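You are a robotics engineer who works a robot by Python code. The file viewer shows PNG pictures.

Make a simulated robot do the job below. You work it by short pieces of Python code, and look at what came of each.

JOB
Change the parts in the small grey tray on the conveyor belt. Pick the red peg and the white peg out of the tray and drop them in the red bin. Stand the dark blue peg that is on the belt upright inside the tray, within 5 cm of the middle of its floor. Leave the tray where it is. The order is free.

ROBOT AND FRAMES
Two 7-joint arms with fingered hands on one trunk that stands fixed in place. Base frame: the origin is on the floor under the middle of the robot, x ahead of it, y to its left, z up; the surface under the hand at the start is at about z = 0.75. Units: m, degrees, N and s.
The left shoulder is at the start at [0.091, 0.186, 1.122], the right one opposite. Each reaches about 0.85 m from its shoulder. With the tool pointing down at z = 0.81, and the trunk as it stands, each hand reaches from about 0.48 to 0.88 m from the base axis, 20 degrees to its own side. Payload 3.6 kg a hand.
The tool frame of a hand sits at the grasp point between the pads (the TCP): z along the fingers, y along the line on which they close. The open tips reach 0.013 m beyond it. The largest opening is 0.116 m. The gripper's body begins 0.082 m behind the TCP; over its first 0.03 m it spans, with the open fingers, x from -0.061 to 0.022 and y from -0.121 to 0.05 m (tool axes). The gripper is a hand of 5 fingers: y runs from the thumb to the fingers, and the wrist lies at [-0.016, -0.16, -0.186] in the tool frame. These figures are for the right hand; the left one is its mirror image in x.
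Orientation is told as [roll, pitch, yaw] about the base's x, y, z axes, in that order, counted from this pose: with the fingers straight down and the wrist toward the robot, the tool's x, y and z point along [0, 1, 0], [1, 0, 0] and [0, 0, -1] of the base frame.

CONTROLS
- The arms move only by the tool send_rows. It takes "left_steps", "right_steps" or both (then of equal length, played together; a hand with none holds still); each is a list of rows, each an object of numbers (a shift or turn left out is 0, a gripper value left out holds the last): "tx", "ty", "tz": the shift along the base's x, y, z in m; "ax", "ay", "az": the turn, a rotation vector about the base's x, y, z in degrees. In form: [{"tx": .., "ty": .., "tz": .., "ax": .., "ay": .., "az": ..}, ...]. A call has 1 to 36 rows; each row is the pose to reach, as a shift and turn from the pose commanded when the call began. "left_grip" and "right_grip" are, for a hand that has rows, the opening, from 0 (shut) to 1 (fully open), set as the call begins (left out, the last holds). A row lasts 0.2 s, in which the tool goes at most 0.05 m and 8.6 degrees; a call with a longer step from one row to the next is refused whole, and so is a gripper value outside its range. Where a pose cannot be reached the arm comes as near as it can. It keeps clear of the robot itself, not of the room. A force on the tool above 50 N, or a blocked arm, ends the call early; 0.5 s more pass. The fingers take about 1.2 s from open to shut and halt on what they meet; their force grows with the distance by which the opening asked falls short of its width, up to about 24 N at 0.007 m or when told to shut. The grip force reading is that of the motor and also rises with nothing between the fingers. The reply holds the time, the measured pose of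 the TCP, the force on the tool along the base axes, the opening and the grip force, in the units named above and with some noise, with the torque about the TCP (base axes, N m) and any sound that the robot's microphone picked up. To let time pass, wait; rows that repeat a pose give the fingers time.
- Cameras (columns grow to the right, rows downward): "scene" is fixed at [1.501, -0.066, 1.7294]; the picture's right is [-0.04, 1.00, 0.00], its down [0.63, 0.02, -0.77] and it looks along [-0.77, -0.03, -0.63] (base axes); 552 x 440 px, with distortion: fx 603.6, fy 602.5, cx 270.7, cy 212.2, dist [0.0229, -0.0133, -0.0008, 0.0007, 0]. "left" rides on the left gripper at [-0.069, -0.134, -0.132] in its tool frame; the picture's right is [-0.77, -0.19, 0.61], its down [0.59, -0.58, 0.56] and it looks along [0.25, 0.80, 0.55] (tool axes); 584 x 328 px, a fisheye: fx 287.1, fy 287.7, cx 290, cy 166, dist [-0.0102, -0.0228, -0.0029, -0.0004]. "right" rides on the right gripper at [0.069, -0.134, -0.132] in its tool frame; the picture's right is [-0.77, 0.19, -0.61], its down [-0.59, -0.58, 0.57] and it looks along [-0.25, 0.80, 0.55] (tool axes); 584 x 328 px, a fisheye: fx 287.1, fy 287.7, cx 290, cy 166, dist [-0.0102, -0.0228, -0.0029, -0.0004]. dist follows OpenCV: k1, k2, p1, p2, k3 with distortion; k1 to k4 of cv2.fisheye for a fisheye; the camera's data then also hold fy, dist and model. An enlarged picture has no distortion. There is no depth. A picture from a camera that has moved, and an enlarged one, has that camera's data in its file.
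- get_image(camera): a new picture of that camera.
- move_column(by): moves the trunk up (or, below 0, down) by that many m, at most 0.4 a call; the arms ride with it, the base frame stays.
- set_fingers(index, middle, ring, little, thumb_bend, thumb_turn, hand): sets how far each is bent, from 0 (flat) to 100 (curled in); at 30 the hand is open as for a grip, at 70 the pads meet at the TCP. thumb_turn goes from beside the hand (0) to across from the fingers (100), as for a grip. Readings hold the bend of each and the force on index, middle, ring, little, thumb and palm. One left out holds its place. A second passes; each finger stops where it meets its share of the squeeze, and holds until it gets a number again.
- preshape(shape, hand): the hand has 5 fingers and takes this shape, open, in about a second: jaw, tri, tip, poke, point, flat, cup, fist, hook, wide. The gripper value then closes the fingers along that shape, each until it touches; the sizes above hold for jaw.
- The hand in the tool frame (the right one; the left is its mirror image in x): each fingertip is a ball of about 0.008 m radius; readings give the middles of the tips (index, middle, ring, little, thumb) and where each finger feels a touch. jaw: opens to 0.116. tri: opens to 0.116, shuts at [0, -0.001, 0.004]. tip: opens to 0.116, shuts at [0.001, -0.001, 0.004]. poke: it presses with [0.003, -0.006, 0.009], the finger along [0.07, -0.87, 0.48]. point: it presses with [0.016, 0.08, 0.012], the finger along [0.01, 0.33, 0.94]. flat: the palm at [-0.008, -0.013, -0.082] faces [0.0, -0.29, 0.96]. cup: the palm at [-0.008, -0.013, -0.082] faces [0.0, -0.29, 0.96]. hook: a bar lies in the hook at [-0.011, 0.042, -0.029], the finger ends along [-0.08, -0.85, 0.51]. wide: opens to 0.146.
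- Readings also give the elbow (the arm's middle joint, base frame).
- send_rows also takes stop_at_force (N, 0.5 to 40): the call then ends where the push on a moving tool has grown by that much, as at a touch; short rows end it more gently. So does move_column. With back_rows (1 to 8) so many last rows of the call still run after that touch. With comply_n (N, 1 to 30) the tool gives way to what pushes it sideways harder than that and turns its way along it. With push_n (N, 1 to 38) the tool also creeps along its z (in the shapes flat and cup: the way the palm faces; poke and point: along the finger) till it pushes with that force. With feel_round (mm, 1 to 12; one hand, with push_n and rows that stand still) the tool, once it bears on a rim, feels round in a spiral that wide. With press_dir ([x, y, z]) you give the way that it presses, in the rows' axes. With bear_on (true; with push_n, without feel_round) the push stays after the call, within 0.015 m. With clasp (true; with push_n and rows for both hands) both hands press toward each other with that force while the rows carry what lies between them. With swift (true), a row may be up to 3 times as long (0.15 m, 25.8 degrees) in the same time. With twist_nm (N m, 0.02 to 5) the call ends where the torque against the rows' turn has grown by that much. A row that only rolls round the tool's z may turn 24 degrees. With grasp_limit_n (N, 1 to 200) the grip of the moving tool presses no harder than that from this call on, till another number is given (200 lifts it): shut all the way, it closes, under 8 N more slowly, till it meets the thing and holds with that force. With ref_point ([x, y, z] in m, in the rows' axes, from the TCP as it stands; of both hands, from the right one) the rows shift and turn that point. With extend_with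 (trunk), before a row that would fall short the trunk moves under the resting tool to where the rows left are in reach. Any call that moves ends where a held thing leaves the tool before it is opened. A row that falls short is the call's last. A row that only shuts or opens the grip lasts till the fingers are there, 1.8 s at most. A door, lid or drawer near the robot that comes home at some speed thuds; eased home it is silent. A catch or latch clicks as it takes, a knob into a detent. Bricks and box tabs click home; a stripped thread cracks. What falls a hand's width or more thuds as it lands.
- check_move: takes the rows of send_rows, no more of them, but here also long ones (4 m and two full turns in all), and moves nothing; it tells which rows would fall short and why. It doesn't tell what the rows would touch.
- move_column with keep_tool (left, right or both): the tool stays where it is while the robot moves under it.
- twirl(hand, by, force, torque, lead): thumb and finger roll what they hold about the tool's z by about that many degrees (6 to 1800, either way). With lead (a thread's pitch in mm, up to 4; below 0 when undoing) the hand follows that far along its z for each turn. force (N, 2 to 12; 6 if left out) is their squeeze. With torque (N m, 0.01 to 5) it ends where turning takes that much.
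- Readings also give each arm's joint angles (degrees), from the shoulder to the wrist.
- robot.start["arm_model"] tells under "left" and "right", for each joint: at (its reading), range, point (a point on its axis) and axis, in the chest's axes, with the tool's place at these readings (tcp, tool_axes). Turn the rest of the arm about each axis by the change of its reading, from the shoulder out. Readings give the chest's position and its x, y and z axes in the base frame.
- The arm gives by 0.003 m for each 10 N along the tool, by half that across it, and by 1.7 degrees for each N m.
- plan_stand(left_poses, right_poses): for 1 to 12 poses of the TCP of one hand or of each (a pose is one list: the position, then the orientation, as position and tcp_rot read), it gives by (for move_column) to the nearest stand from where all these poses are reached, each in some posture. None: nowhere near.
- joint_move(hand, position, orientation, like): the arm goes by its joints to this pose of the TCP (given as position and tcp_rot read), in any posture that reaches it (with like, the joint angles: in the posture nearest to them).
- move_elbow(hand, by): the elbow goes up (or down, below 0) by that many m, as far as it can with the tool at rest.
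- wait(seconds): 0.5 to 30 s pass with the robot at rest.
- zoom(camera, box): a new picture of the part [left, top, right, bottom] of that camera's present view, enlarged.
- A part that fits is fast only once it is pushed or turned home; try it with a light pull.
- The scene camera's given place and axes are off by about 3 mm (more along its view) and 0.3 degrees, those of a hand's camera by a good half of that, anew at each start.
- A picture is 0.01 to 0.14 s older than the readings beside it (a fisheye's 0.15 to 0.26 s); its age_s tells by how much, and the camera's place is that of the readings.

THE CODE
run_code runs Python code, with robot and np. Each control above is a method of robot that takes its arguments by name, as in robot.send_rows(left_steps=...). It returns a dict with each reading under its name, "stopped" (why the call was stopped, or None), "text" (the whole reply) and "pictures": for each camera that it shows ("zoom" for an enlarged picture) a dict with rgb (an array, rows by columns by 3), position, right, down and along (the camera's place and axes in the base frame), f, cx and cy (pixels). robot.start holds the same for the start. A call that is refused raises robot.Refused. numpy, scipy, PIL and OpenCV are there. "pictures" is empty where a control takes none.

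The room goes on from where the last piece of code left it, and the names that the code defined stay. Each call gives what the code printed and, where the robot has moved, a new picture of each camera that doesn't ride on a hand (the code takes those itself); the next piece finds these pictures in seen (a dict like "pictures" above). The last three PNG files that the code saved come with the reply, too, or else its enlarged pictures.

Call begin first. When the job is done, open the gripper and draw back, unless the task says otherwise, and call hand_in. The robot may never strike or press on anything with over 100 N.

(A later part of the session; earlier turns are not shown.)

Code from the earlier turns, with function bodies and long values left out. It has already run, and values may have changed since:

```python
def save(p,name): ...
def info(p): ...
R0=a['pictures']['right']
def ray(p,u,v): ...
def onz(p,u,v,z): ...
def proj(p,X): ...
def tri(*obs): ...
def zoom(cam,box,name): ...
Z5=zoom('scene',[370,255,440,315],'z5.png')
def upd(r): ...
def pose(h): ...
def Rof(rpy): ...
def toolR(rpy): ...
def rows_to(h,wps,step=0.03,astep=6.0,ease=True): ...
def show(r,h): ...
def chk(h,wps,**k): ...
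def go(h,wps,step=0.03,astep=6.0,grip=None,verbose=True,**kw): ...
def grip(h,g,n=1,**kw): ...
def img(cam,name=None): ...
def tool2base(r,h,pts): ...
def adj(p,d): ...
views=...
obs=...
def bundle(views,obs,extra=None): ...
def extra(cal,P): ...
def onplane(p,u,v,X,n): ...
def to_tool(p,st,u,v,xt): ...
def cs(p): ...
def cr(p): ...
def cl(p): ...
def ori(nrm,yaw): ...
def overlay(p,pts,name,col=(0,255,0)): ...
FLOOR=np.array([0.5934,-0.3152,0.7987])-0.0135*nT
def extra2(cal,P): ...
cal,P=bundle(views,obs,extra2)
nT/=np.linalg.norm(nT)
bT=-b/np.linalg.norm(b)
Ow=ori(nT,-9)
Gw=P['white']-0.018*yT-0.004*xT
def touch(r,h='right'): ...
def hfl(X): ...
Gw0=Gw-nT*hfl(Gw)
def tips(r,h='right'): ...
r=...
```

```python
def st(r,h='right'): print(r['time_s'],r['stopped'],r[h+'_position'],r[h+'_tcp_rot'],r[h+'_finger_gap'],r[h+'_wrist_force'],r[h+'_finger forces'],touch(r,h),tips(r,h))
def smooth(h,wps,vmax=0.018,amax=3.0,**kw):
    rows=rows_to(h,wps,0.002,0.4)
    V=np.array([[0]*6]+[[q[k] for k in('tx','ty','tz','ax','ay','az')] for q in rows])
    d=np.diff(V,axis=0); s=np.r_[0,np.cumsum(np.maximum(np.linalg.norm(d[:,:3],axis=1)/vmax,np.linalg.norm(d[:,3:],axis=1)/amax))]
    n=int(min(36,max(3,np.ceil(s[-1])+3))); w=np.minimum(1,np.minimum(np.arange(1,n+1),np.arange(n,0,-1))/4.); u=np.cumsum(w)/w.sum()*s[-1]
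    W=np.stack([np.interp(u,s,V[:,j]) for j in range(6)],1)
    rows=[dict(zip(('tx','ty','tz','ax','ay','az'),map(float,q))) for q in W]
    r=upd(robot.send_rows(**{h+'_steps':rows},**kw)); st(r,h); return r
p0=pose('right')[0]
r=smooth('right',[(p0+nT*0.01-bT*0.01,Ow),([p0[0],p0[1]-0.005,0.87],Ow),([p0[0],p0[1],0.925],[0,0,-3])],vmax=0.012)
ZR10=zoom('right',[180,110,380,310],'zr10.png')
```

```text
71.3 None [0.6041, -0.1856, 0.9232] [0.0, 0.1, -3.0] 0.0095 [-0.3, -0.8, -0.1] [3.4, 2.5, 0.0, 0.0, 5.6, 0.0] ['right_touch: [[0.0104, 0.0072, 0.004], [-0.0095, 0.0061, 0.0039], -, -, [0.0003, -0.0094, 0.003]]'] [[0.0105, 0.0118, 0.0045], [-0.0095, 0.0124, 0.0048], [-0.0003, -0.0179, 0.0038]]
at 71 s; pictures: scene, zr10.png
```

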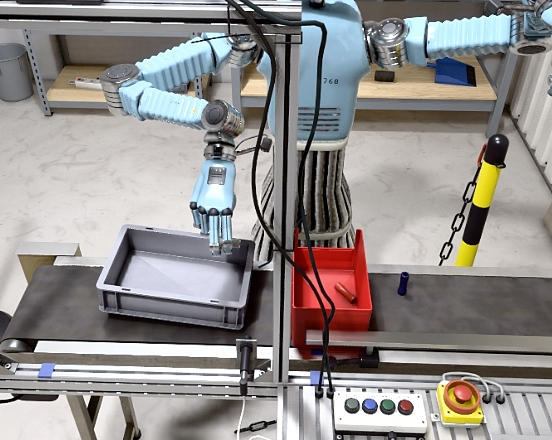

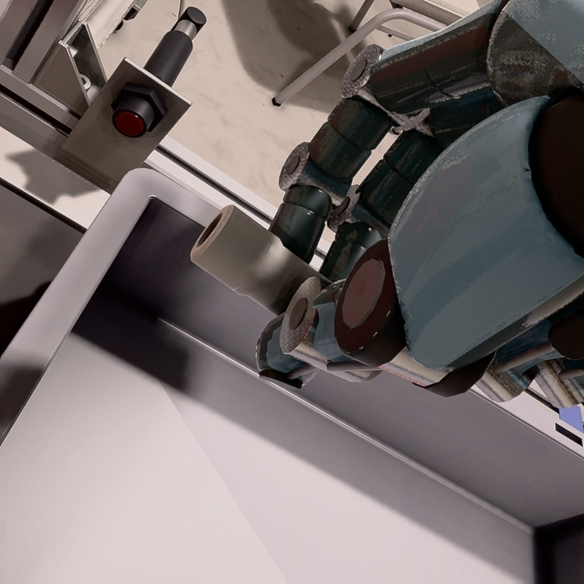

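```python
r=smooth('right',[([0.62,0.04,0.925],[0,0,0])],vmax=0.02)
if not r['stopped']:
    r=go('right',[([0.62,0.04,0.805],[0,0,0])],step=0.005,stop_at_force=3); st(r)
Z9=zoom('scene',[270,170,470,360],'z9.png')
img('right','r.png')
```

```text
74.8 None [0.6223, 0.0385, 0.9262] [0.4, -0.1, 0.0] 0.0095 [-0.5, -0.1, 0.4] [3.3, 2.3, 0.0, 0.1, 5.4, 0.1] ['right_touch: [[0.01, 0.0068, 0.0034], [-0.01, 0.0059, 0.004], -, -, [-0.0001, -0.0101, 0.0032]]'] [[0.0105, 0.0118, 0.0045], [-0.0095, 0.0124, 0.0048], [-0.0003, -0.0179, 0.0038]]
t 80.3 stopped None
   right position [0.6185, 0.04, 0.8046]
   right tcp_rot [-0.1, 0.0, -0.2]
   right wrist_force [-1.0, -0.3, -0.1]
   right finger_gap 0.0095
   right finger_force 5.2
   right finger forces [3.3, 2.4, 0.0, 0.1, 5.4, 0.0]
   right joint angles [71.9, 29.4, -68.4, 95.6, 20.8, -80.9, 82.0]
   right elbow [0.3697, -0.2522, 1.0017]
80.3 None [0.6185, 0.04, 0.8046] [-0.1, 0.0, -0.2] 0.0095 [-1.0, -0.3, -0.1] [3.3, 2.4, 0.0, 0.1, 5.4, 0.0] ['right_touch: [[0.0106, 0.0072, 0.0037], [-0.0101, 0.0063, 0.0037], -, -, [0.001, -0.0107, 0.0031]]'] [[0.0105, 0.0118, 0.0045], [-0.0095, 0.0124, 0.0048], [-0.0003, -0.0179, 0.0038]]
at 80 s; pictures: scene, z9.png, r.png
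```

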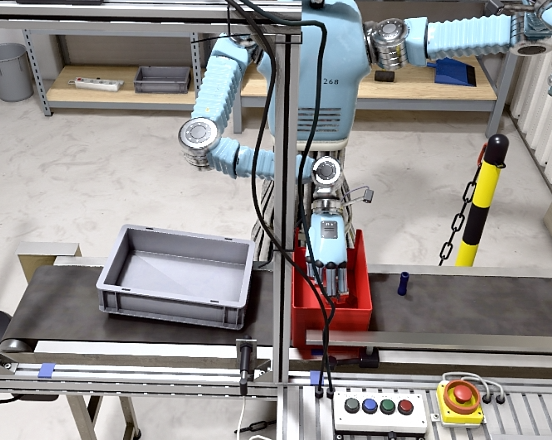

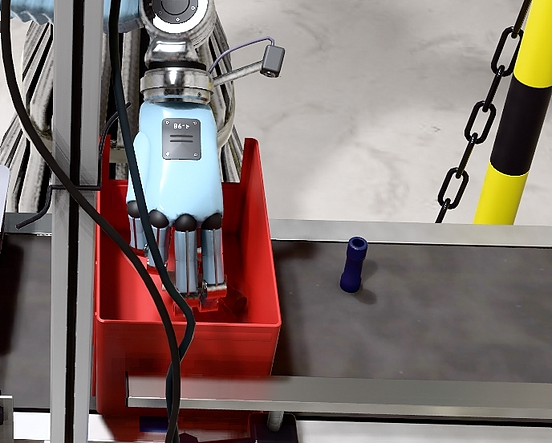

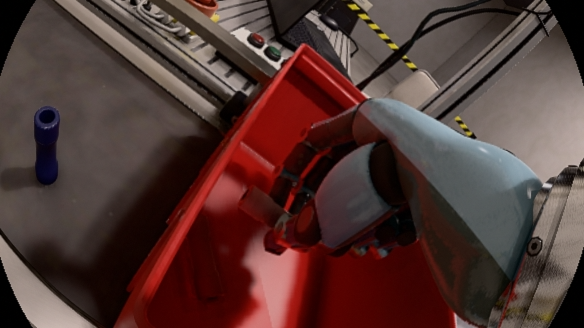

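```python
r=grip('right',0.4,n=4); st(r)
ZB1=zoom('right',[20,90,90,200],'zb1.png'); print(proj(cr(ZB1),P['bluetop']))
r=go('right',[([0.62,0.04,0.94],[0,0,0])],step=0.02,verbose=False); st(r)
ZR9=zoom('right',[100,140,320,328],'zr9.png')
Z9=zoom('scene',[270,215,460,365],'z9.png')
```

```text
82.2 None [0.6189, 0.0404, 0.8043] [-0.1, 0.0, -0.2] 0.0463 [-0.5, 1.2, 0.2] [0.1, 0.0, 0.2, 0.0, 0.1, 0.1] [] [[0.01, 0.0313, 0.0052], [-0.0095, 0.0313, 0.005], [0.0003, -0.0326, 0.0048]]
[[319.7341 194.5354]]
84.1 None [0.6195, 0.0398, 0.9393] [-0.1, 0.0, -0.2] 0.0463 [0.2, 0.7, 0.7] [0.1, 0.0, 0.0, 0.0, 0.0, 0.0] [] [[0.01, 0.0313, 0.0052], [-0.0095, 0.0313, 0.005], [0.0003, -0.0326, 0.0048]]
at 84 s; pictures: scene, zb1.png, zr9.png, z9.png
```

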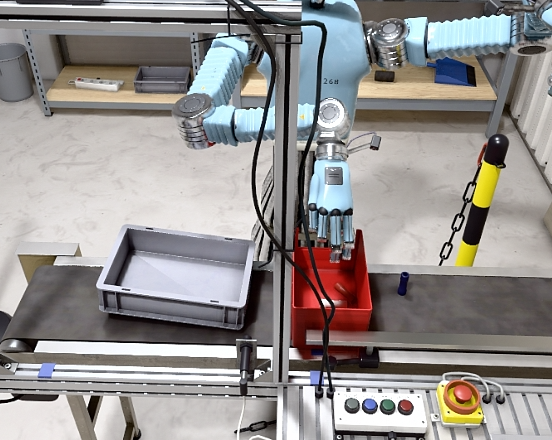

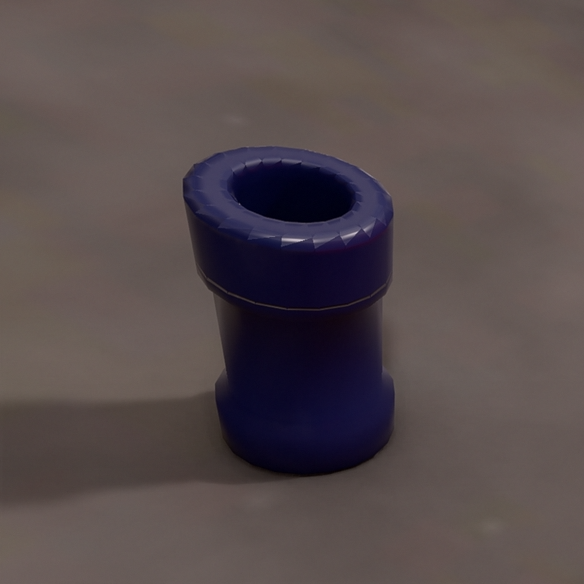

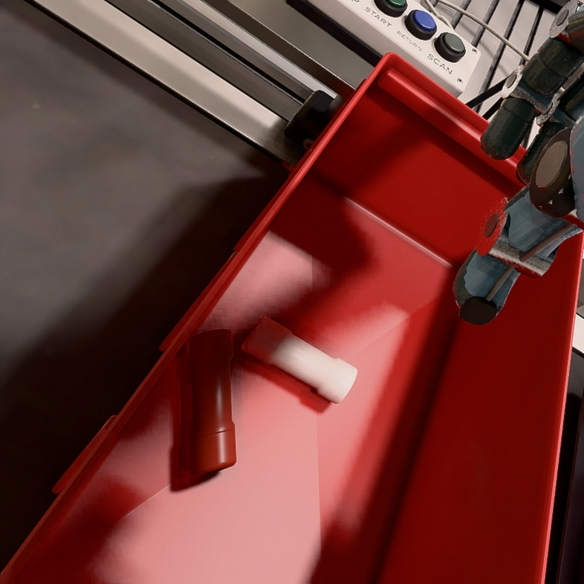

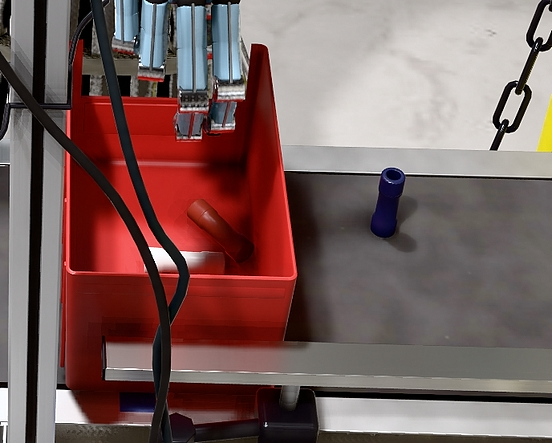

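```python
views['ZB1']=(ZB1,'r'); obs['bluetop'].append(('ZB1',290,193))
cal,P=bundle(views,obs,extra2)
print(cal); print(P['bluetop'])
a=P['c1']-P['c0'];b=P['c3']-P['c0'];nT=np.cross(b,a);nT/=np.linalg.norm(nT)
MID=(P['c0']+P['c1']+P['c2']+P['c3'])/4; MID=MID-nT*hfl(MID); print('mid',MID,nT)
B=P['bluetop']
print(onz(cr(ZB1),307,428,0.75),onz(cs(Z5),253,277,0.75))
for yaw in (0,10):
    chk('right',[([B[0],B[1],0.94],[0,0,yaw]),([B[0],B[1],0.79],[0,0,yaw])])
```

```text
cost 22.373782462809995 212
{'s': array([ 0.1202,  0.296 ,  0.1399,  2.2621, -1.1392, -8.5289]), 'r': array([-0.0067, -0.074 , -0.2893,  1.0252,  0.9633,  3.2997]), 'l': array([-0.0214,  0.0036, -0.0123, -0.2994,  0.5982, -2.272 ])}
[0.5663 0.1999 0.8052]
mid [ 0.5933 -0.2885  0.7826] [0.004  0.0941 0.9956]
[0.5647 0.1989 0.75  ] [0.5689 0.2    0.75  ]
check: every row is in reach
right fingertips at the last pose, as now bent (base frame): [[0.597, 0.211, 0.786], [0.598, 0.192, 0.786], [0.54, 0.174, 0.842], [0.539, 0.163, 0.851], [0.534, 0.2, 0.786]]
check: every row is in reach
right fingertips at the last pose, as now bent (base frame): [[0.595, 0.216, 0.786], [0.599, 0.197, 0.786], [0.545, 0.17, 0.842], [0.546, 0.159, 0.851], [0.535, 0.195, 0.786]]
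at 84 s; pictures: scene
```

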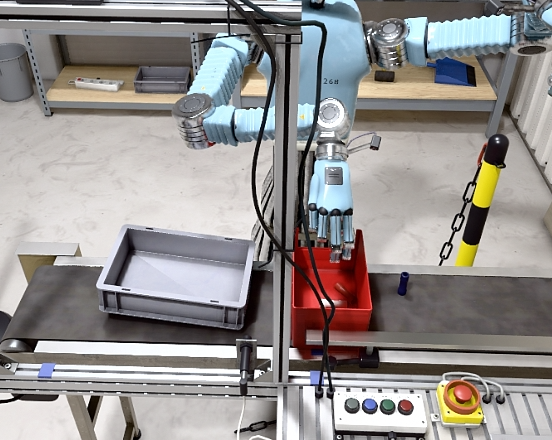

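```python
Ob=[0,0,3]
r=go('right',[([B[0],B[1],0.94],Ob)],step=0.02,grip=0.45)
r=go('right',[([B[0],B[1],0.85],Ob)],step=0.01,stop_at_force=4)
uv=proj(cr(img('right','r.png')),B)[0]
ZB2=zoom('right',[uv[0]-60,uv[1]-70,uv[0]+80,min(328,uv[1]+70)],'zb2.png'); print(proj(cr(ZB2),[B,B-[0,0,0.055]]))
overlay(cr(ZB2),np.vstack([B,B-[0,0,0.055],tool2base(r,'right',tips(r))]),'zb2.png')
ZB3=zoom('scene',[360,210,460,310],'zb3.png')
overlay(cs(ZB3),np.vstack([B,B-[0,0,0.055],tool2base(r,'right',tips(r))]),'zb3.png')
```

```text
t 86.6 stopped None
   right position [0.5678, 0.2004, 0.9415]
   right tcp_rot [-0.3, 0.2, 3.2]
   right wrist_force [-0.2, 1.0, 0.4]
   right finger_gap 0.0515
   right finger_force 0.1
   right finger forces [0.0, 0.0, 0.0, 0.0, 0.0, 0.0]
   right joint angles [92.3, 8.3, -62.6, 84.6, 31.3, -96.3, 81.3]
   right elbow [0.3881, -0.106, 1.0836]
t 90.7 stopped None
   right position [0.5647, 0.1994, 0.8472]
   right tcp_rot [0.1, -0.2, 3.1]
   right wrist_force [1.0, 1.1, -0.2]
   right finger_gap 0.0515
   right finger_force 0.0
   right finger forces [0.0, 0.0, 0.0, 0.0, 0.0, 0.0]
   right joint angles [84.3, 6.9, -71.0, 83.0, 24.2, -89.3, 86.9]
   right elbow [0.3765, -0.1149, 1.0325]
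[[270.6302 258.5781]
 [149.1371 351.2136]]
at 91 s; pictures: scene, r.png, zb2.png, zb3.png
```

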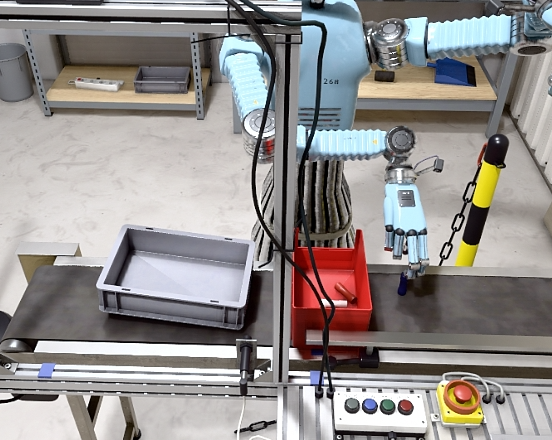

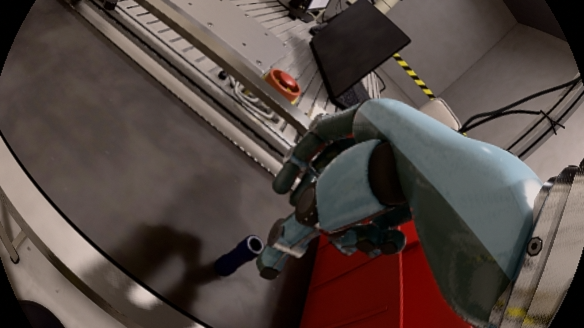

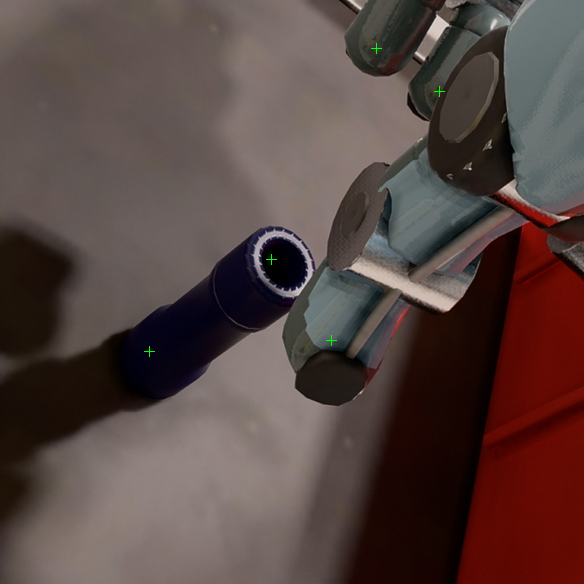

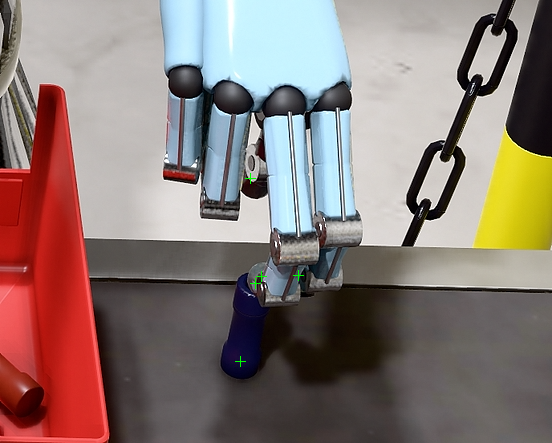

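```python
B2=onz(cr(ZB2),282,262,B[2]); print(B2,onz(cr(ZB2),158,357,0.75))
Bt=(B+2*B2)/3
r=go('right',[([Bt[0],Bt[1],0.83],Ob),([Bt[0],Bt[1],0.790],Ob)],step=0.004,stop_at_force=2.5)
r=upd(robot.wait(seconds=0.5)); st(r)
BOX=[215,140,345,270]
ZB2=zoom('right',BOX,'zb2.png'); print(proj(cr(ZB2),[Bt,Bt-[0,0,0.055]]))
p_=pose('right')[0]
overlay(cr(ZB2),np.vstack([[p_[0],p_[1],0.805],[p_[0],p_[1],0.75],tool2base(r,'right',tips(r))]),'zb2.png')
ZB3=zoom('scene',[360,235,460,315],'zb3.png')
overlay(cs(ZB3),np.vstack([[p_[0],p_[1],0.805],[p_[0],p_[1],0.75],tool2base(r,'right',tips(r))]),'zb3.png')
```

```text
[0.5673 0.1973 0.8052] [0.5664 0.1973 0.75  ]
t 94.4 stopped None
   right position [0.5688, 0.1993, 0.7913]
   right tcp_rot [0.1, -0.2, 3.1]
   right wrist_force [-0.6, -0.9, -0.6]
   right finger_gap 0.0515
   right finger_force 0.0
   right finger forces [0.0, 0.1, 0.1, 0.0, 0.0, 0.1]
   right joint angles [80.2, 5.2, -75.7, 78.0, 20.4, -83.4, 89.5]
   right elbow [0.3705, -0.1104, 1.0079]
94.9 None [0.5687, 0.1994, 0.7914] [0.1, -0.2, 3.1] 0.0515 [-0.9, -0.4, 0.5] [0.0, 0.0, 0.1, 0.1, 0.0, 0.0] [] [[0.0091, 0.0338, 0.0047], [-0.0086, 0.0345, 0.0044], [-0.0004, -0.034, 0.0048]]
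[[363.7343 307.226 ]
 [171.0043 453.8373]]
at 95 s; pictures: scene, zb2.png, zb3.png
```

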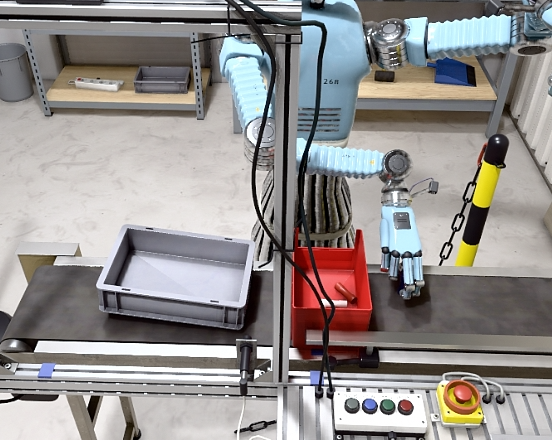

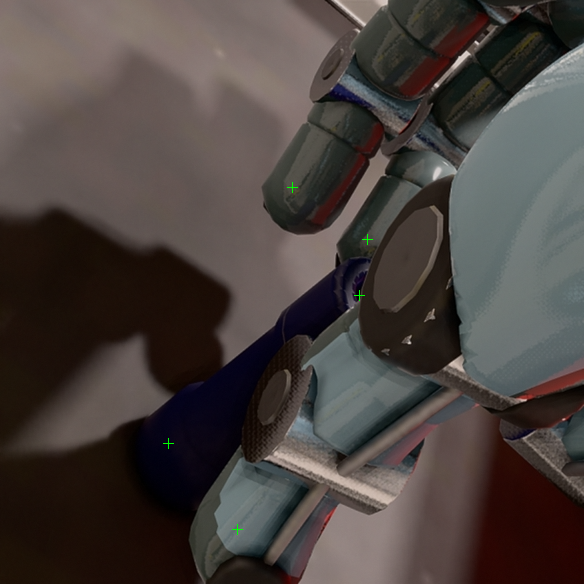

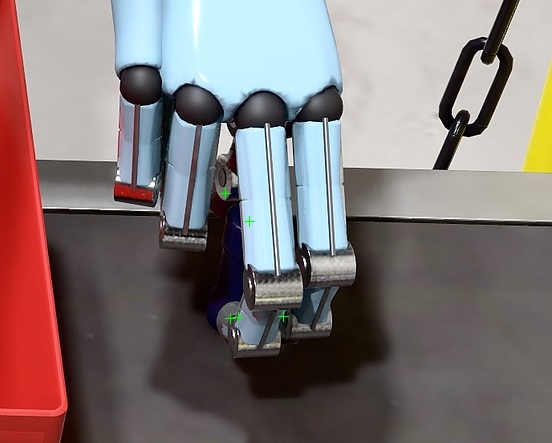

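```python
b1=onz(cr(ZB2),375,300,0.805); b2=onz(cr(ZB2),183,458,0.75); print(b1,b2,p_)
d=(b1+b2)/2-p_; print(d)
d[0]-=0.0005
r=upd(robot.send_rows(right_steps=[dict(tx=float(d[0]),ty=float(d[1]),tz=-0.001)]*3)); st(r)
for g in (0.33,0.25):
    r=grip('right',g,n=2); st(r)
ZB2=zoom('right',BOX,'zb2.png')
p_=pose('right')[0]
overlay(cr(ZB2),np.vstack([[p_[0],p_[1],0.805],[p_[0],p_[1],0.75],tool2base(r,'right',tips(r))]),'zb2.png')
ZB3=zoom('scene',[360,235,460,315],'zb3.png')
```

```text
[0.5701 0.1966 0.805 ] [0.5679 0.1957 0.75  ] [0.5687 0.1994 0.7914]
[ 0.0003 -0.0032 -0.0139]
95.5 None [0.5675, 0.1962, 0.7912] [0.2, -0.2, 3.1] 0.0515 [-0.6, 0.8, 0.4] [0.0, 0.0, 0.0, 0.0, 0.0, 0.0] [] [[0.0091, 0.0338, 0.0047], [-0.0086, 0.0345, 0.0044], [-0.0004, -0.034, 0.0048]]
97.2 None [0.5675, 0.1961, 0.7911] [0.1, -0.2, 3.1] 0.0388 [-0.5, 0.7, 0.0] [0.0, 0.0, 0.1, 0.1, 0.0, 0.0] [] [[0.0096, 0.0271, 0.004], [-0.0083, 0.026, 0.0042], [-0.0004, -0.0273, 0.0041]]
98.7 None [0.5675, 0.1961, 0.7911] [0.1, -0.2, 3.1] 0.0275 [0.5, 0.5, -0.3] [0.0, 0.0, 0.0, 0.1, 0.0, 0.1] [] [[0.009, 0.0222, 0.0038], [-0.0095, 0.0217, 0.0047], [0.0002, -0.023, 0.0036]]
at 99 s; pictures: scene, zb2.png, zb3.png
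```

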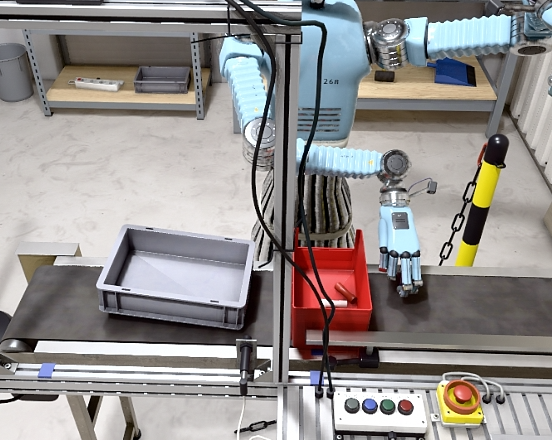

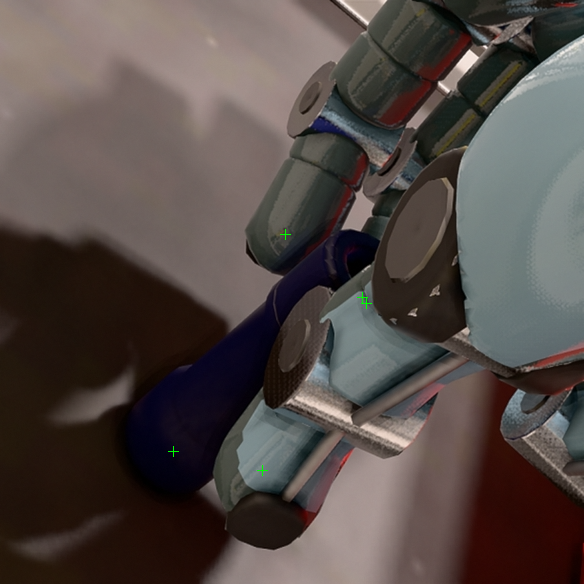

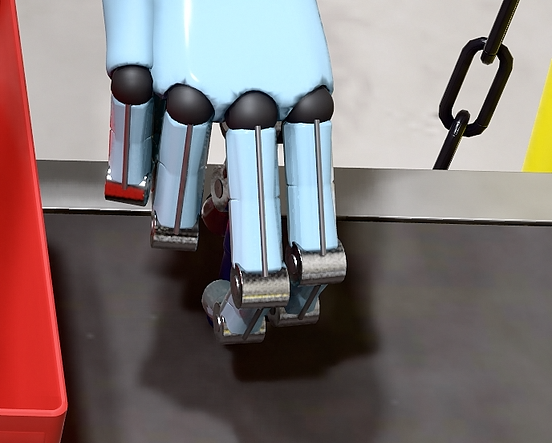

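```python
# right camera in the tool frame (mean over start and later readings)
Rm=toolR(robot.start['right_tcp_rot']);T=np.array(robot.start['right_position'])
CT=dict(position=np.array([0.069,-0.134,-0.132]))
ax=np.stack([R0['right'],R0['down'],R0['along']],1); axT=Rm.T@ax; print(axT.T,(R0['position']-T)@Rm)
def intool(p):
    q=dict(p); q['position']=(R0['position']-T)@Rm; q['right'],q['down'],q['along']=axT.T; return cr(q)
ZBpre=ZB2
q=intool(ZB2); print(onz(q,365,270,-0.014),onz(q,172,432,0.041),proj(q,tips(r)))
for g in (0.19,0.14):
    r=grip('right',g,n=2,grasp_limit_n=5); st(r)
r=grip('right',0.0,n=3,grasp_limit_n=5); st(r)
ZB2=zoom('right',BOX,'zb2.png')
ZB3=zoom('scene',[360,235,460,315],'zb3.png')
```

```text
[[-0.7693  0.1852 -0.6116]
 [-0.5894 -0.575   0.5673]
 [-0.2466  0.7968  0.5515]] [ 0.069  -0.1348 -0.1331]
[ 0.0017  0.0067 -0.014 ] [0.0018 0.0032 0.041 ] [[285.2141 237.0159]
 [361.6377 299.8343]
 [263.6998 470.7733]]
99.7 None [0.5675, 0.1961, 0.7911] [0.1, -0.2, 3.1] 0.0228 [-0.6, 0.2, -0.7] [0.0, 0.1, 0.0, 0.0, 0.0, 0.1] [] [[0.0088, 0.0186, 0.0052], [-0.0081, 0.0195, 0.0045], [-0.0006, -0.0201, 0.0052]]
101.1 None [0.5675, 0.1961, 0.7911] [0.1, -0.2, 3.1] 0.0134 [0.1, 0.1, -0.4] [0.3, 0.0, 0.1, 0.0, 0.1, 0.1] [] [[0.0095, 0.0148, 0.0051], [-0.0089, 0.0143, 0.0038], [-0.0001, -0.0157, 0.0039]]
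101.9 None [0.5675, 0.1961, 0.7911] [0.1, -0.2, 3.1] 0.0104 [-0.4, -0.2, 0.4] [2.0, 0.0, 0.0, 0.1, 2.4, 0.1] ['right_touch: [[0.0076, 0.008, 0.0037], -, -, -, [0.0015, -0.009, 0.0039]]'] [[0.0103, 0.0135, 0.0045], [-0.0089, 0.011, 0.0038], [-0.0003, -0.0149, 0.0026]]
at 102 s; pictures: scene, zb2.png, zb3.png
```

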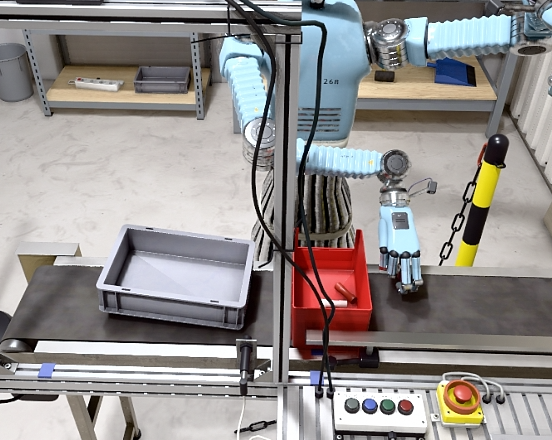

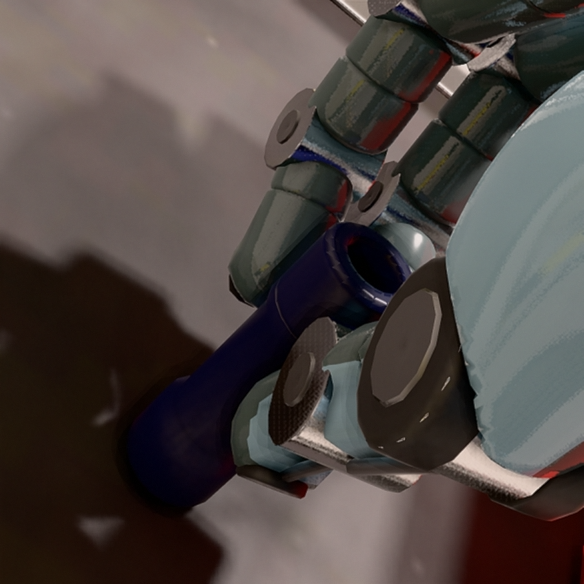

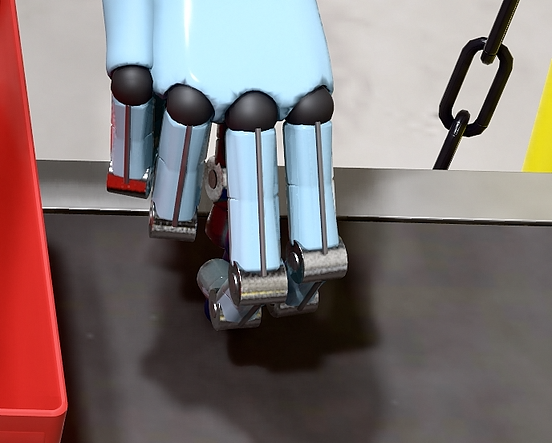

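```python
for i in range(3):
    r=upd(robot.wait(seconds=1.0)); st(r)
ZB2=zoom('right',BOX,'zb2.png')
q=intool(ZB2)
overlay(q,np.vstack([[0,0,-0.014],[0,0,0.041],tips(r)]),'zb2o.png')
```

```text
102.9 None [0.5675, 0.1961, 0.7911] [0.1, -0.2, 3.1] 0.0101 [-0.3, 0.4, 0.1] [3.1, 0.4, 0.1, 0.0, 3.5, 0.1] ['right_touch: [[0.0056, 0.008, 0.0037], [-0.0038, 0.007, 0.0038], -, -, [0.0013, -0.0076, 0.0037]]'] [[0.0087, 0.0137, 0.0046], [-0.0089, 0.01, 0.004], [-0.0003, -0.0149, 0.0026]]
103.9 None [0.5675, 0.1961, 0.7911] [0.1, -0.2, 3.1] 0.0096 [0.1, -1.3, 0.1] [3.7, 0.2, 0.0, 0.2, 4.1, 0.1] ['right_touch: [[0.0067, 0.0069, 0.0044], -, -, -, [0.0012, -0.0083, 0.0037]]'] [[0.0103, 0.0125, 0.0054], [-0.0089, 0.01, 0.004], [-0.0003, -0.0149, 0.0026]]
104.9 None [0.5675, 0.1961, 0.7911] [0.1, -0.2, 3.1] 0.0096 [0.4, 0.0, -0.3] [3.7, 0.2, 0.0, 0.1, 4.0, 0.1] ['right_touch: [[0.007, 0.0078, 0.0031], -, -, -, [0.0004, -0.0089, 0.0048]]'] [[0.0103, 0.0125, 0.0054], [-0.0089, 0.01, 0.004], [-0.0003, -0.0149, 0.0026]]
at 105 s; pictures: scene, zb2.png, zb2o.png
```

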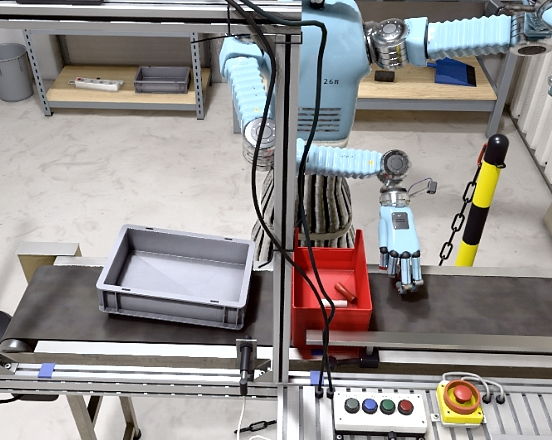

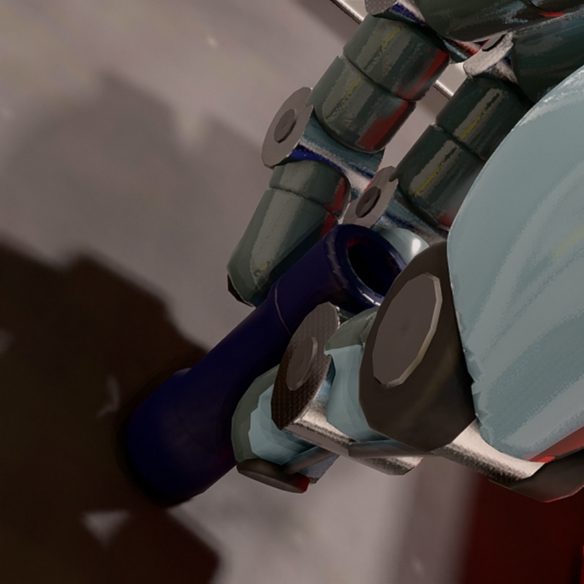

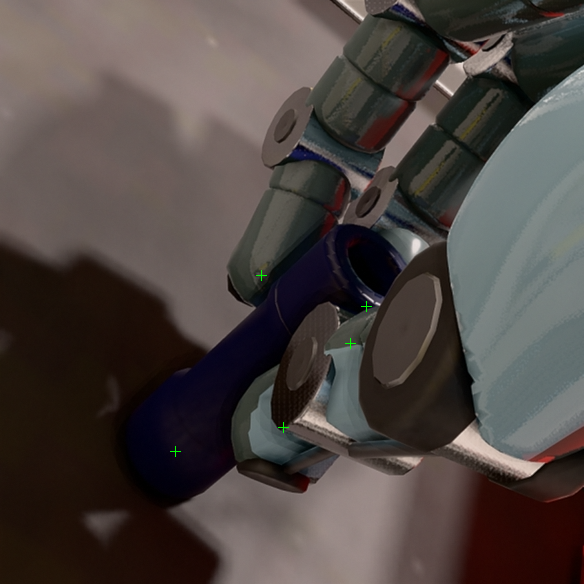

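```python
for z in (-0.014,-0.017,-0.02): print(z,onz(q,372,268,z),onz(q,178,445,z+0.056))
r=grip('right',0.0,n=5,grasp_limit_n=6.5); st(r)
r=upd(robot.wait(seconds=1.0)); st(r)
r=upd(robot.send_rows(right_steps=[dict(tz=z) for z in (0.001,0.003,0.006,0.009,0.01)])); st(r)
for i in range(3):
    r=upd(robot.wait(seconds=1.5)); st(r)
ZB2=zoom('right',BOX,'zb2.png')
ZB3=zoom('scene',[360,235,460,315],'zb3.png')
```

```text
-0.014 [ 0.0006  0.0082 -0.014 ] [-0.0006  0.0023  0.042 ]
-0.017 [ 0.0022  0.0046 -0.017 ] [ 0.0006 -0.0001  0.039 ]
-0.02 [ 0.0039  0.001  -0.02  ] [ 0.0018 -0.0024  0.036 ]
106.0 None [0.5675, 0.1961, 0.7911] [0.1, -0.2, 3.1] 0.0082 [-0.5, 0.4, -0.1] [5.1, 0.4, 0.1, 0.0, 5.6, 0.1] ['right_touch: [[0.0066, 0.0085, 0.0035], [-0.0026, 0.0059, 0.0039], -, -, [0.0017, -0.0084, 0.0039]]'] [[0.0103, 0.0125, 0.0054], [-0.0095, 0.0088, 0.0041], [0.0012, -0.0147, 0.0033]]
107.0 None [0.5675, 0.1961, 0.7911] [0.1, -0.2, 3.1] 0.0082 [0.1, 0.1, -0.2] [5.0, 0.4, 0.0, 0.1, 5.5, 0.0] ['right_touch: [[0.0073, 0.0084, 0.0046], [-0.0031, 0.0058, 0.0043], -, -, [0.0026, -0.0082, 0.004]]'] [[0.0103, 0.0125, 0.0054], [-0.0095, 0.0088, 0.0041], [0.0012, -0.0147, 0.0033]]
108.4 None [0.5674, 0.195, 0.8012] [0.1, -0.2, 3.1] 0.0082 [-1.0, -0.3, -0.8] [4.8, 0.8, 0.0, 0.0, 5.3, 0.1] ['right_touch: [[0.0059, 0.0078, 0.0047], [-0.0034, 0.0048, 0.0039], -, -, [0.0019, -0.0077, 0.0036]]'] [[0.0103, 0.0125, 0.0054], [-0.0095, 0.0088, 0.0041], [0.0, -0.0152, 0.0038]]
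109.9 None [0.5674, 0.1952, 0.8011] [0.1, -0.2, 3.1] 0.0081 [1.4, -0.1, 0.4] [4.8, 0.8, 0.0, 0.0, 5.3, 0.0] ['right_touch: [[0.007, 0.007, 0.0041], [-0.0034, 0.0053, 0.0041], -, -, [0.0019, -0.0081, 0.0044]]'] [[0.0103, 0.0125, 0.0054], [-0.0095, 0.0088, 0.0041], [0.0, -0.0152, 0.0038]]
111.4 None [0.5674, 0.1952, 0.8011] [0.1, -0.2, 3.1] 0.0081 [0.2, 0.4, 0.3] [4.8, 0.8, 0.0, 0.1, 5.3, 0.0] ['right_touch: [[0.0073, 0.0085, 0.0048], [-0.0024, 0.0051, 0.0039], -, -, [0.0024, -0.0079, 0.0037]]'] [[0.0103, 0.0125, 0.0054], [-0.0095, 0.0088, 0.0041], [0.0, -0.0152, 0.0038]]
112.9 None [0.5674, 0.1952, 0.8011] [0.1, -0.2, 3.1] 0.0081 [-0.3, 0.0, 0.2] [4.7, 0.8, 0.0, 0.0, 5.3, 0.0] ['right_touch: [[0.0072, 0.0085, 0.0045], [-0.0034, 0.0044, 0.0037], -, -, [0.0021, -0.0081, 0.0036]]'] [[0.0103, 0.0125, 0.0054], [-0.0095, 0.0088, 0.0041], [0.0, -0.0152, 0.0038]]
at 113 s; pictures: scene, zb2.png, zb3.png
```

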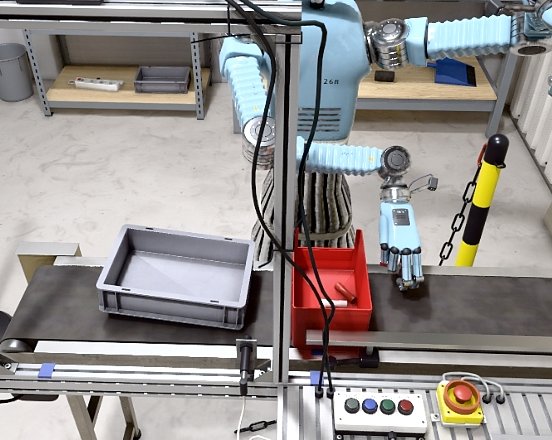

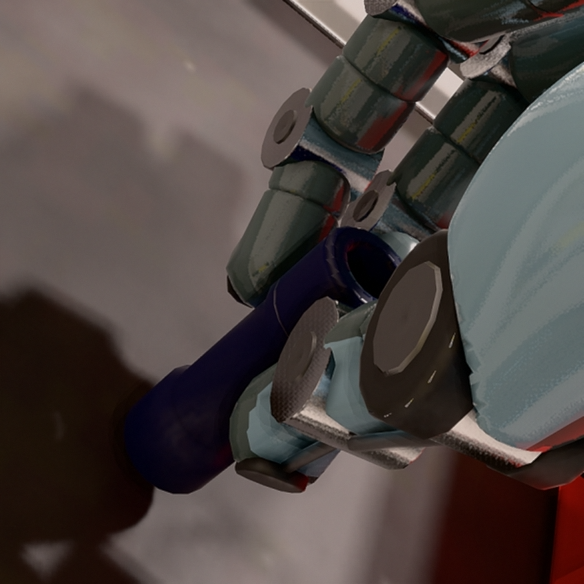

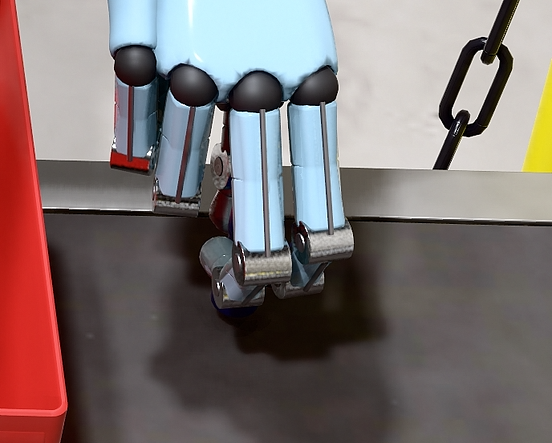

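```python
p0=pose('right')[0]
Op=ori(nT,-3.4); print(Op)
r=smooth('right',[([p0[0],p0[1],0.95],Ob)],vmax=0.013)
if not r['stopped']:
    r=smooth('right',[([0.58,-0.03,0.95],[0,0,0])],vmax=0.016)
if not r['stopped']:
    r=smooth('right',[([MID[0],MID[1]+0.015,0.95],Op)],vmax=0.016)
if not r['stopped']:
    r=smooth('right',[(MID+nT*0.085,Op)],vmax=0.01)
ZB2=zoom('right',BOX,'zb2.png')
ZB3=zoom('scene',[125,220,225,300],'zb3.png')
```

```text
[-5.4055 -0.0917 -3.3913]
117.1 None [0.5661, 0.1953, 0.9491] [0.2, 0.3, 3.1] 0.0081 [0.4, 0.4, 0.5] [4.7, 0.8, 0.1, 0.1, 5.3, 0.0] ['right_touch: [[0.0069, 0.008, 0.0041], [-0.0039, 0.0062, 0.0042], -, -, [0.0025, -0.008, 0.0042]]'] [[0.0103, 0.0125, 0.0054], [-0.0095, 0.0088, 0.0041], [0.0, -0.0152, 0.0038]]
121.0 None [0.5807, -0.0316, 0.95] [-0.3, 0.3, 0.1] 0.0081 [0.3, 0.0, -0.6] [4.7, 1.0, 0.0, 0.0, 5.5, 0.1] ['right_touch: [[0.0064, 0.0076, 0.0046], [-0.0041, 0.0043, 0.0023], -, -, [0.0027, -0.008, 0.004]]'] [[0.0103, 0.0125, 0.0054], [-0.009, 0.0079, 0.0032], [0.0, -0.0135, 0.0039]]
125.7 None [0.5932, -0.2719, 0.9503] [-5.1, -0.3, -3.3] 0.0081 [-0.1, 0.1, -0.5] [4.9, 1.1, 0.1, 0.0, 5.4, 0.0] ['right_touch: [[0.0071, 0.0072, 0.0044], [-0.0036, 0.0052, 0.0023], -, -, [0.0021, -0.0071, 0.0035]]'] [[0.0103, 0.0125, 0.0054], [-0.009, 0.0079, 0.0032], [0.0, -0.0135, 0.0039]]
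128.4 None [0.5945, -0.2815, 0.8672] [-5.6, -0.3, -3.8] 0.0083 [-0.3, 0.3, -0.4] [5.9, 1.2, 0.0, 0.1, 5.4, 0.1] ['right_touch: [[0.0068, 0.0078, 0.0056], [-0.0033, 0.0059, 0.0042], -, -, [0.0018, -0.0073, 0.004]]'] [[0.0086, 0.0123, 0.0055], [-0.009, 0.0093, 0.0046], [0.0007, -0.0148, 0.0038]]
at 128 s; pictures: scene, zb2.png, zb3.png
```

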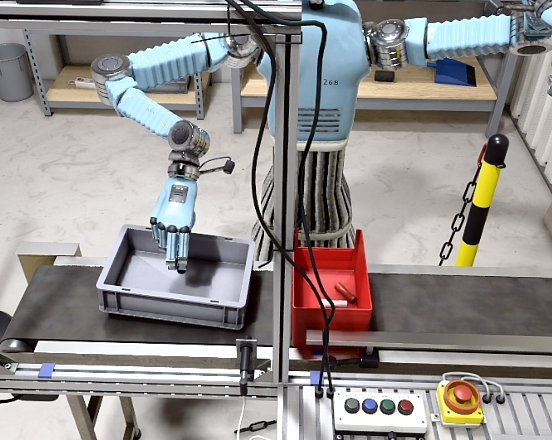

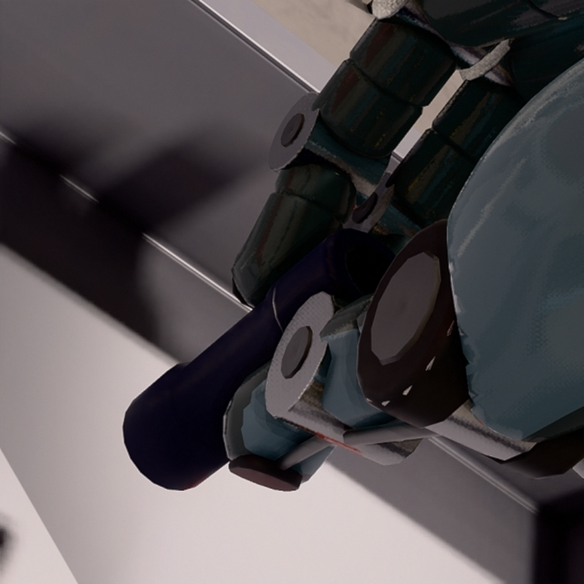

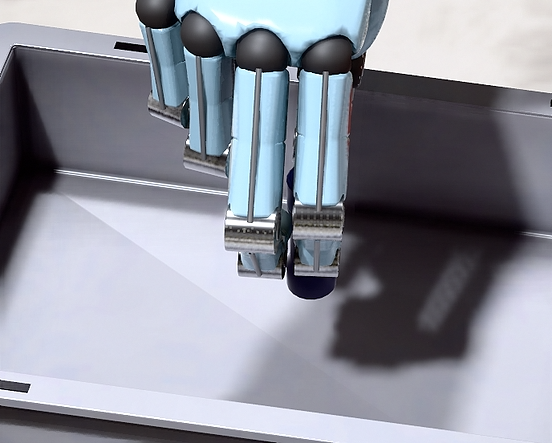

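```python
print(proj(cs(ZB3),tool2base(r,'right',[[0.003,0,-0.018],[0.003,0,0.038]])))
r=go('right',[(MID+nT*0.048,Op)],step=0.004,stop_at_force=2.5,verbose=False); st(r); print(hfl(pose('right')[0]))
if not r['stopped']:
    r=go('right',[(MID+nT*0.033,Op)],step=0.0005,stop_at_force=1.5,verbose=False); st(r); print(hfl(pose('right')[0]))
r=upd(robot.wait(seconds=0.8)); st(r); print(hfl(pose('right')[0]))
ZB2=zoom('right',BOX,'zb2.png')
ZB3=zoom('scene',[125,220,225,300],'zb3.png')
```

```text
[[308.3217 172.2438]
 [307.5765 278.1657]]
131.0 None [0.5932, -0.2822, 0.8304] [-5.2, 0.0, -3.2] 0.0091 [0.5, -0.2, 0.6] [5.7, 1.5, 0.0, 0.0, 5.4, 0.0] ['right_touch: [[0.0063, 0.0077, 0.0038], [-0.0044, 0.0061, 0.0042], -, -, [0.0003, -0.0076, 0.0043]]'] [[0.0086, 0.0123, 0.0055], [-0.009, 0.0093, 0.0046], [-0.0004, -0.015, 0.0027]]
0.04816451789437045
135.2 stopped in row 18 (right hand): the force on the tool changed by as much as was asked; the commanded pose now lies on the row's line, as far along as the tool got [0.5936, -0.2833, 0.824] [-5.1, -0.1, -3.3] 0.0093 [0.1, 0.7, 2.2] [4.8, 0.8, 0.0, 0.0, 5.1, 0.0] ['right_touch: [[0.0071, 0.0078, 0.0041], [-0.0047, 0.0064, 0.0044], -, -, [0.0013, -0.0092, 0.0036]]'] [[0.0103, 0.012, 0.0043], [-0.009, 0.0093, 0.0046], [-0.0012, -0.0153, 0.0027]]
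0.041691033899250454
136.0 None [0.5936, -0.2832, 0.824] [-5.1, -0.1, -3.2] 0.0093 [-0.7, 0.0, 0.9] [4.8, 0.9, 0.1, 0.1, 5.0, 0.0] ['right_touch: [[0.0068, 0.0077, 0.0047], [-0.0039, 0.0057, 0.003], -, -, [0.0012, -0.009, 0.0034]]'] [[0.0103, 0.012, 0.0043], [-0.009, 0.0093, 0.0046], [-0.0012, -0.0153, 0.0027]]
0.041700447176990556
at 136 s; pictures: scene, zb2.png, zb3.png
```

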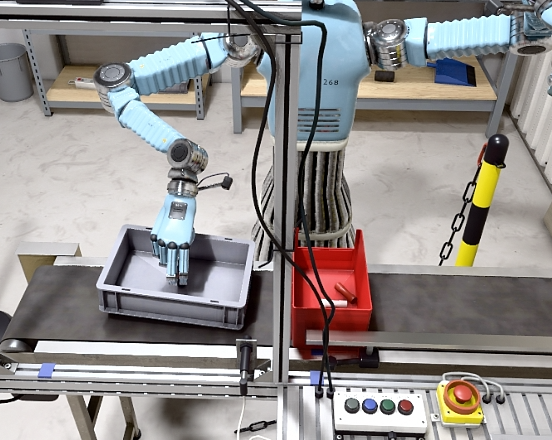

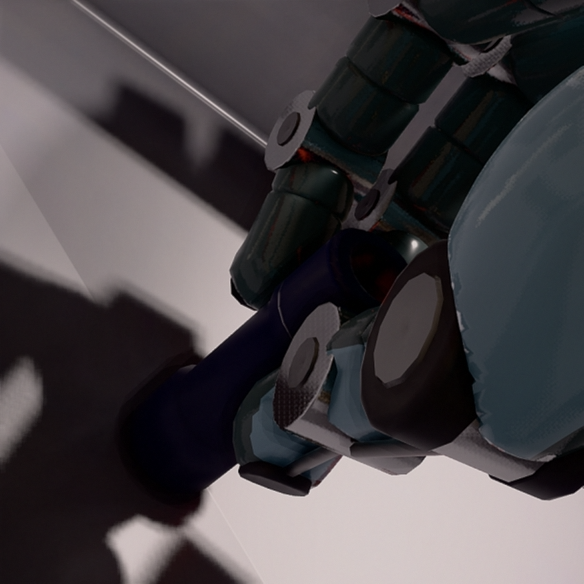

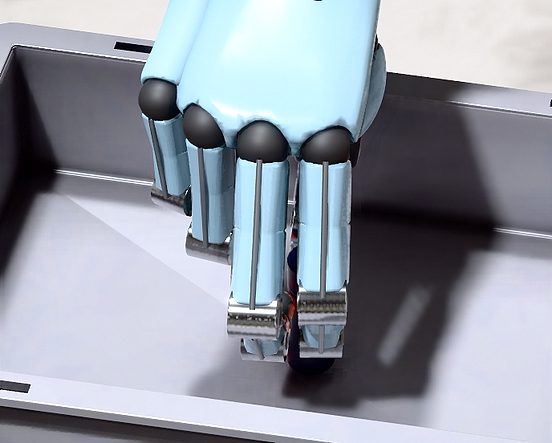

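```python
r=grip('right',0.0,n=4,grasp_limit_n=2); st(r)
for g in (0.14,0.19,0.27,0.42):
    r=grip('right',g,n=3); st(r)
ZB2=zoom('right',BOX,'zb2.png')
ZB3=zoom('scene',[125,220,225,300],'zb3.png')
```

```text
137.2 None [0.5934, -0.2832, 0.8243] [-5.1, -0.1, -3.2] 0.0089 [-1.1, -0.4, 1.2] [3.4, 0.2, 0.1, 0.0, 4.0, 0.0] ['right_touch: [[0.007, 0.0073, 0.004], -, -, -, [0.0012, -0.0094, 0.0045]]'] [[0.0103, 0.012, 0.0043], [-0.0087, 0.0098, 0.0041], [0.0, -0.0153, 0.0042]]
138.8 None [0.5937, -0.2832, 0.8236] [-5.1, -0.1, -3.3] 0.0148 [-0.7, -0.7, 0.3] [0.1, 0.0, 0.1, 0.0, 0.0, 0.0] [] [[0.0087, 0.0161, 0.0052], [-0.0084, 0.0157, 0.0052], [-0.0009, -0.017, 0.0037]]
139.8 None [0.5937, -0.2833, 0.8237] [-5.1, -0.1, -3.3] 0.0218 [0.2, -0.8, 0.2] [0.1, 0.1, 0.0, 0.1, 0.1, 0.0] [] [[0.0081, 0.0188, 0.0048], [-0.0093, 0.0184, 0.0052], [0.0004, -0.0182, 0.0053]]
141.2 None [0.5937, -0.2833, 0.8237] [-5.1, -0.1, -3.3] 0.0326 [-0.8, 0.0, -0.3] [0.0, 0.0, 0.0, 0.0, 0.0, 0.0] [] [[0.0092, 0.0228, 0.0041], [-0.0095, 0.0234, 0.0056], [0.0003, -0.0245, 0.0044]]
142.2 None [0.5937, -0.2833, 0.8236] [-5.1, -0.1, -3.3] 0.0489 [-0.2, 0.0, -0.8] [0.1, 0.0, 0.0, 0.0, 0.0, 0.0] [] [[0.0088, 0.0316, 0.0044], [-0.0087, 0.032, 0.0047], [0.0002, -0.0331, 0.0054]]
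at 142 s; pictures: scene, zb2.png, zb3.png
```

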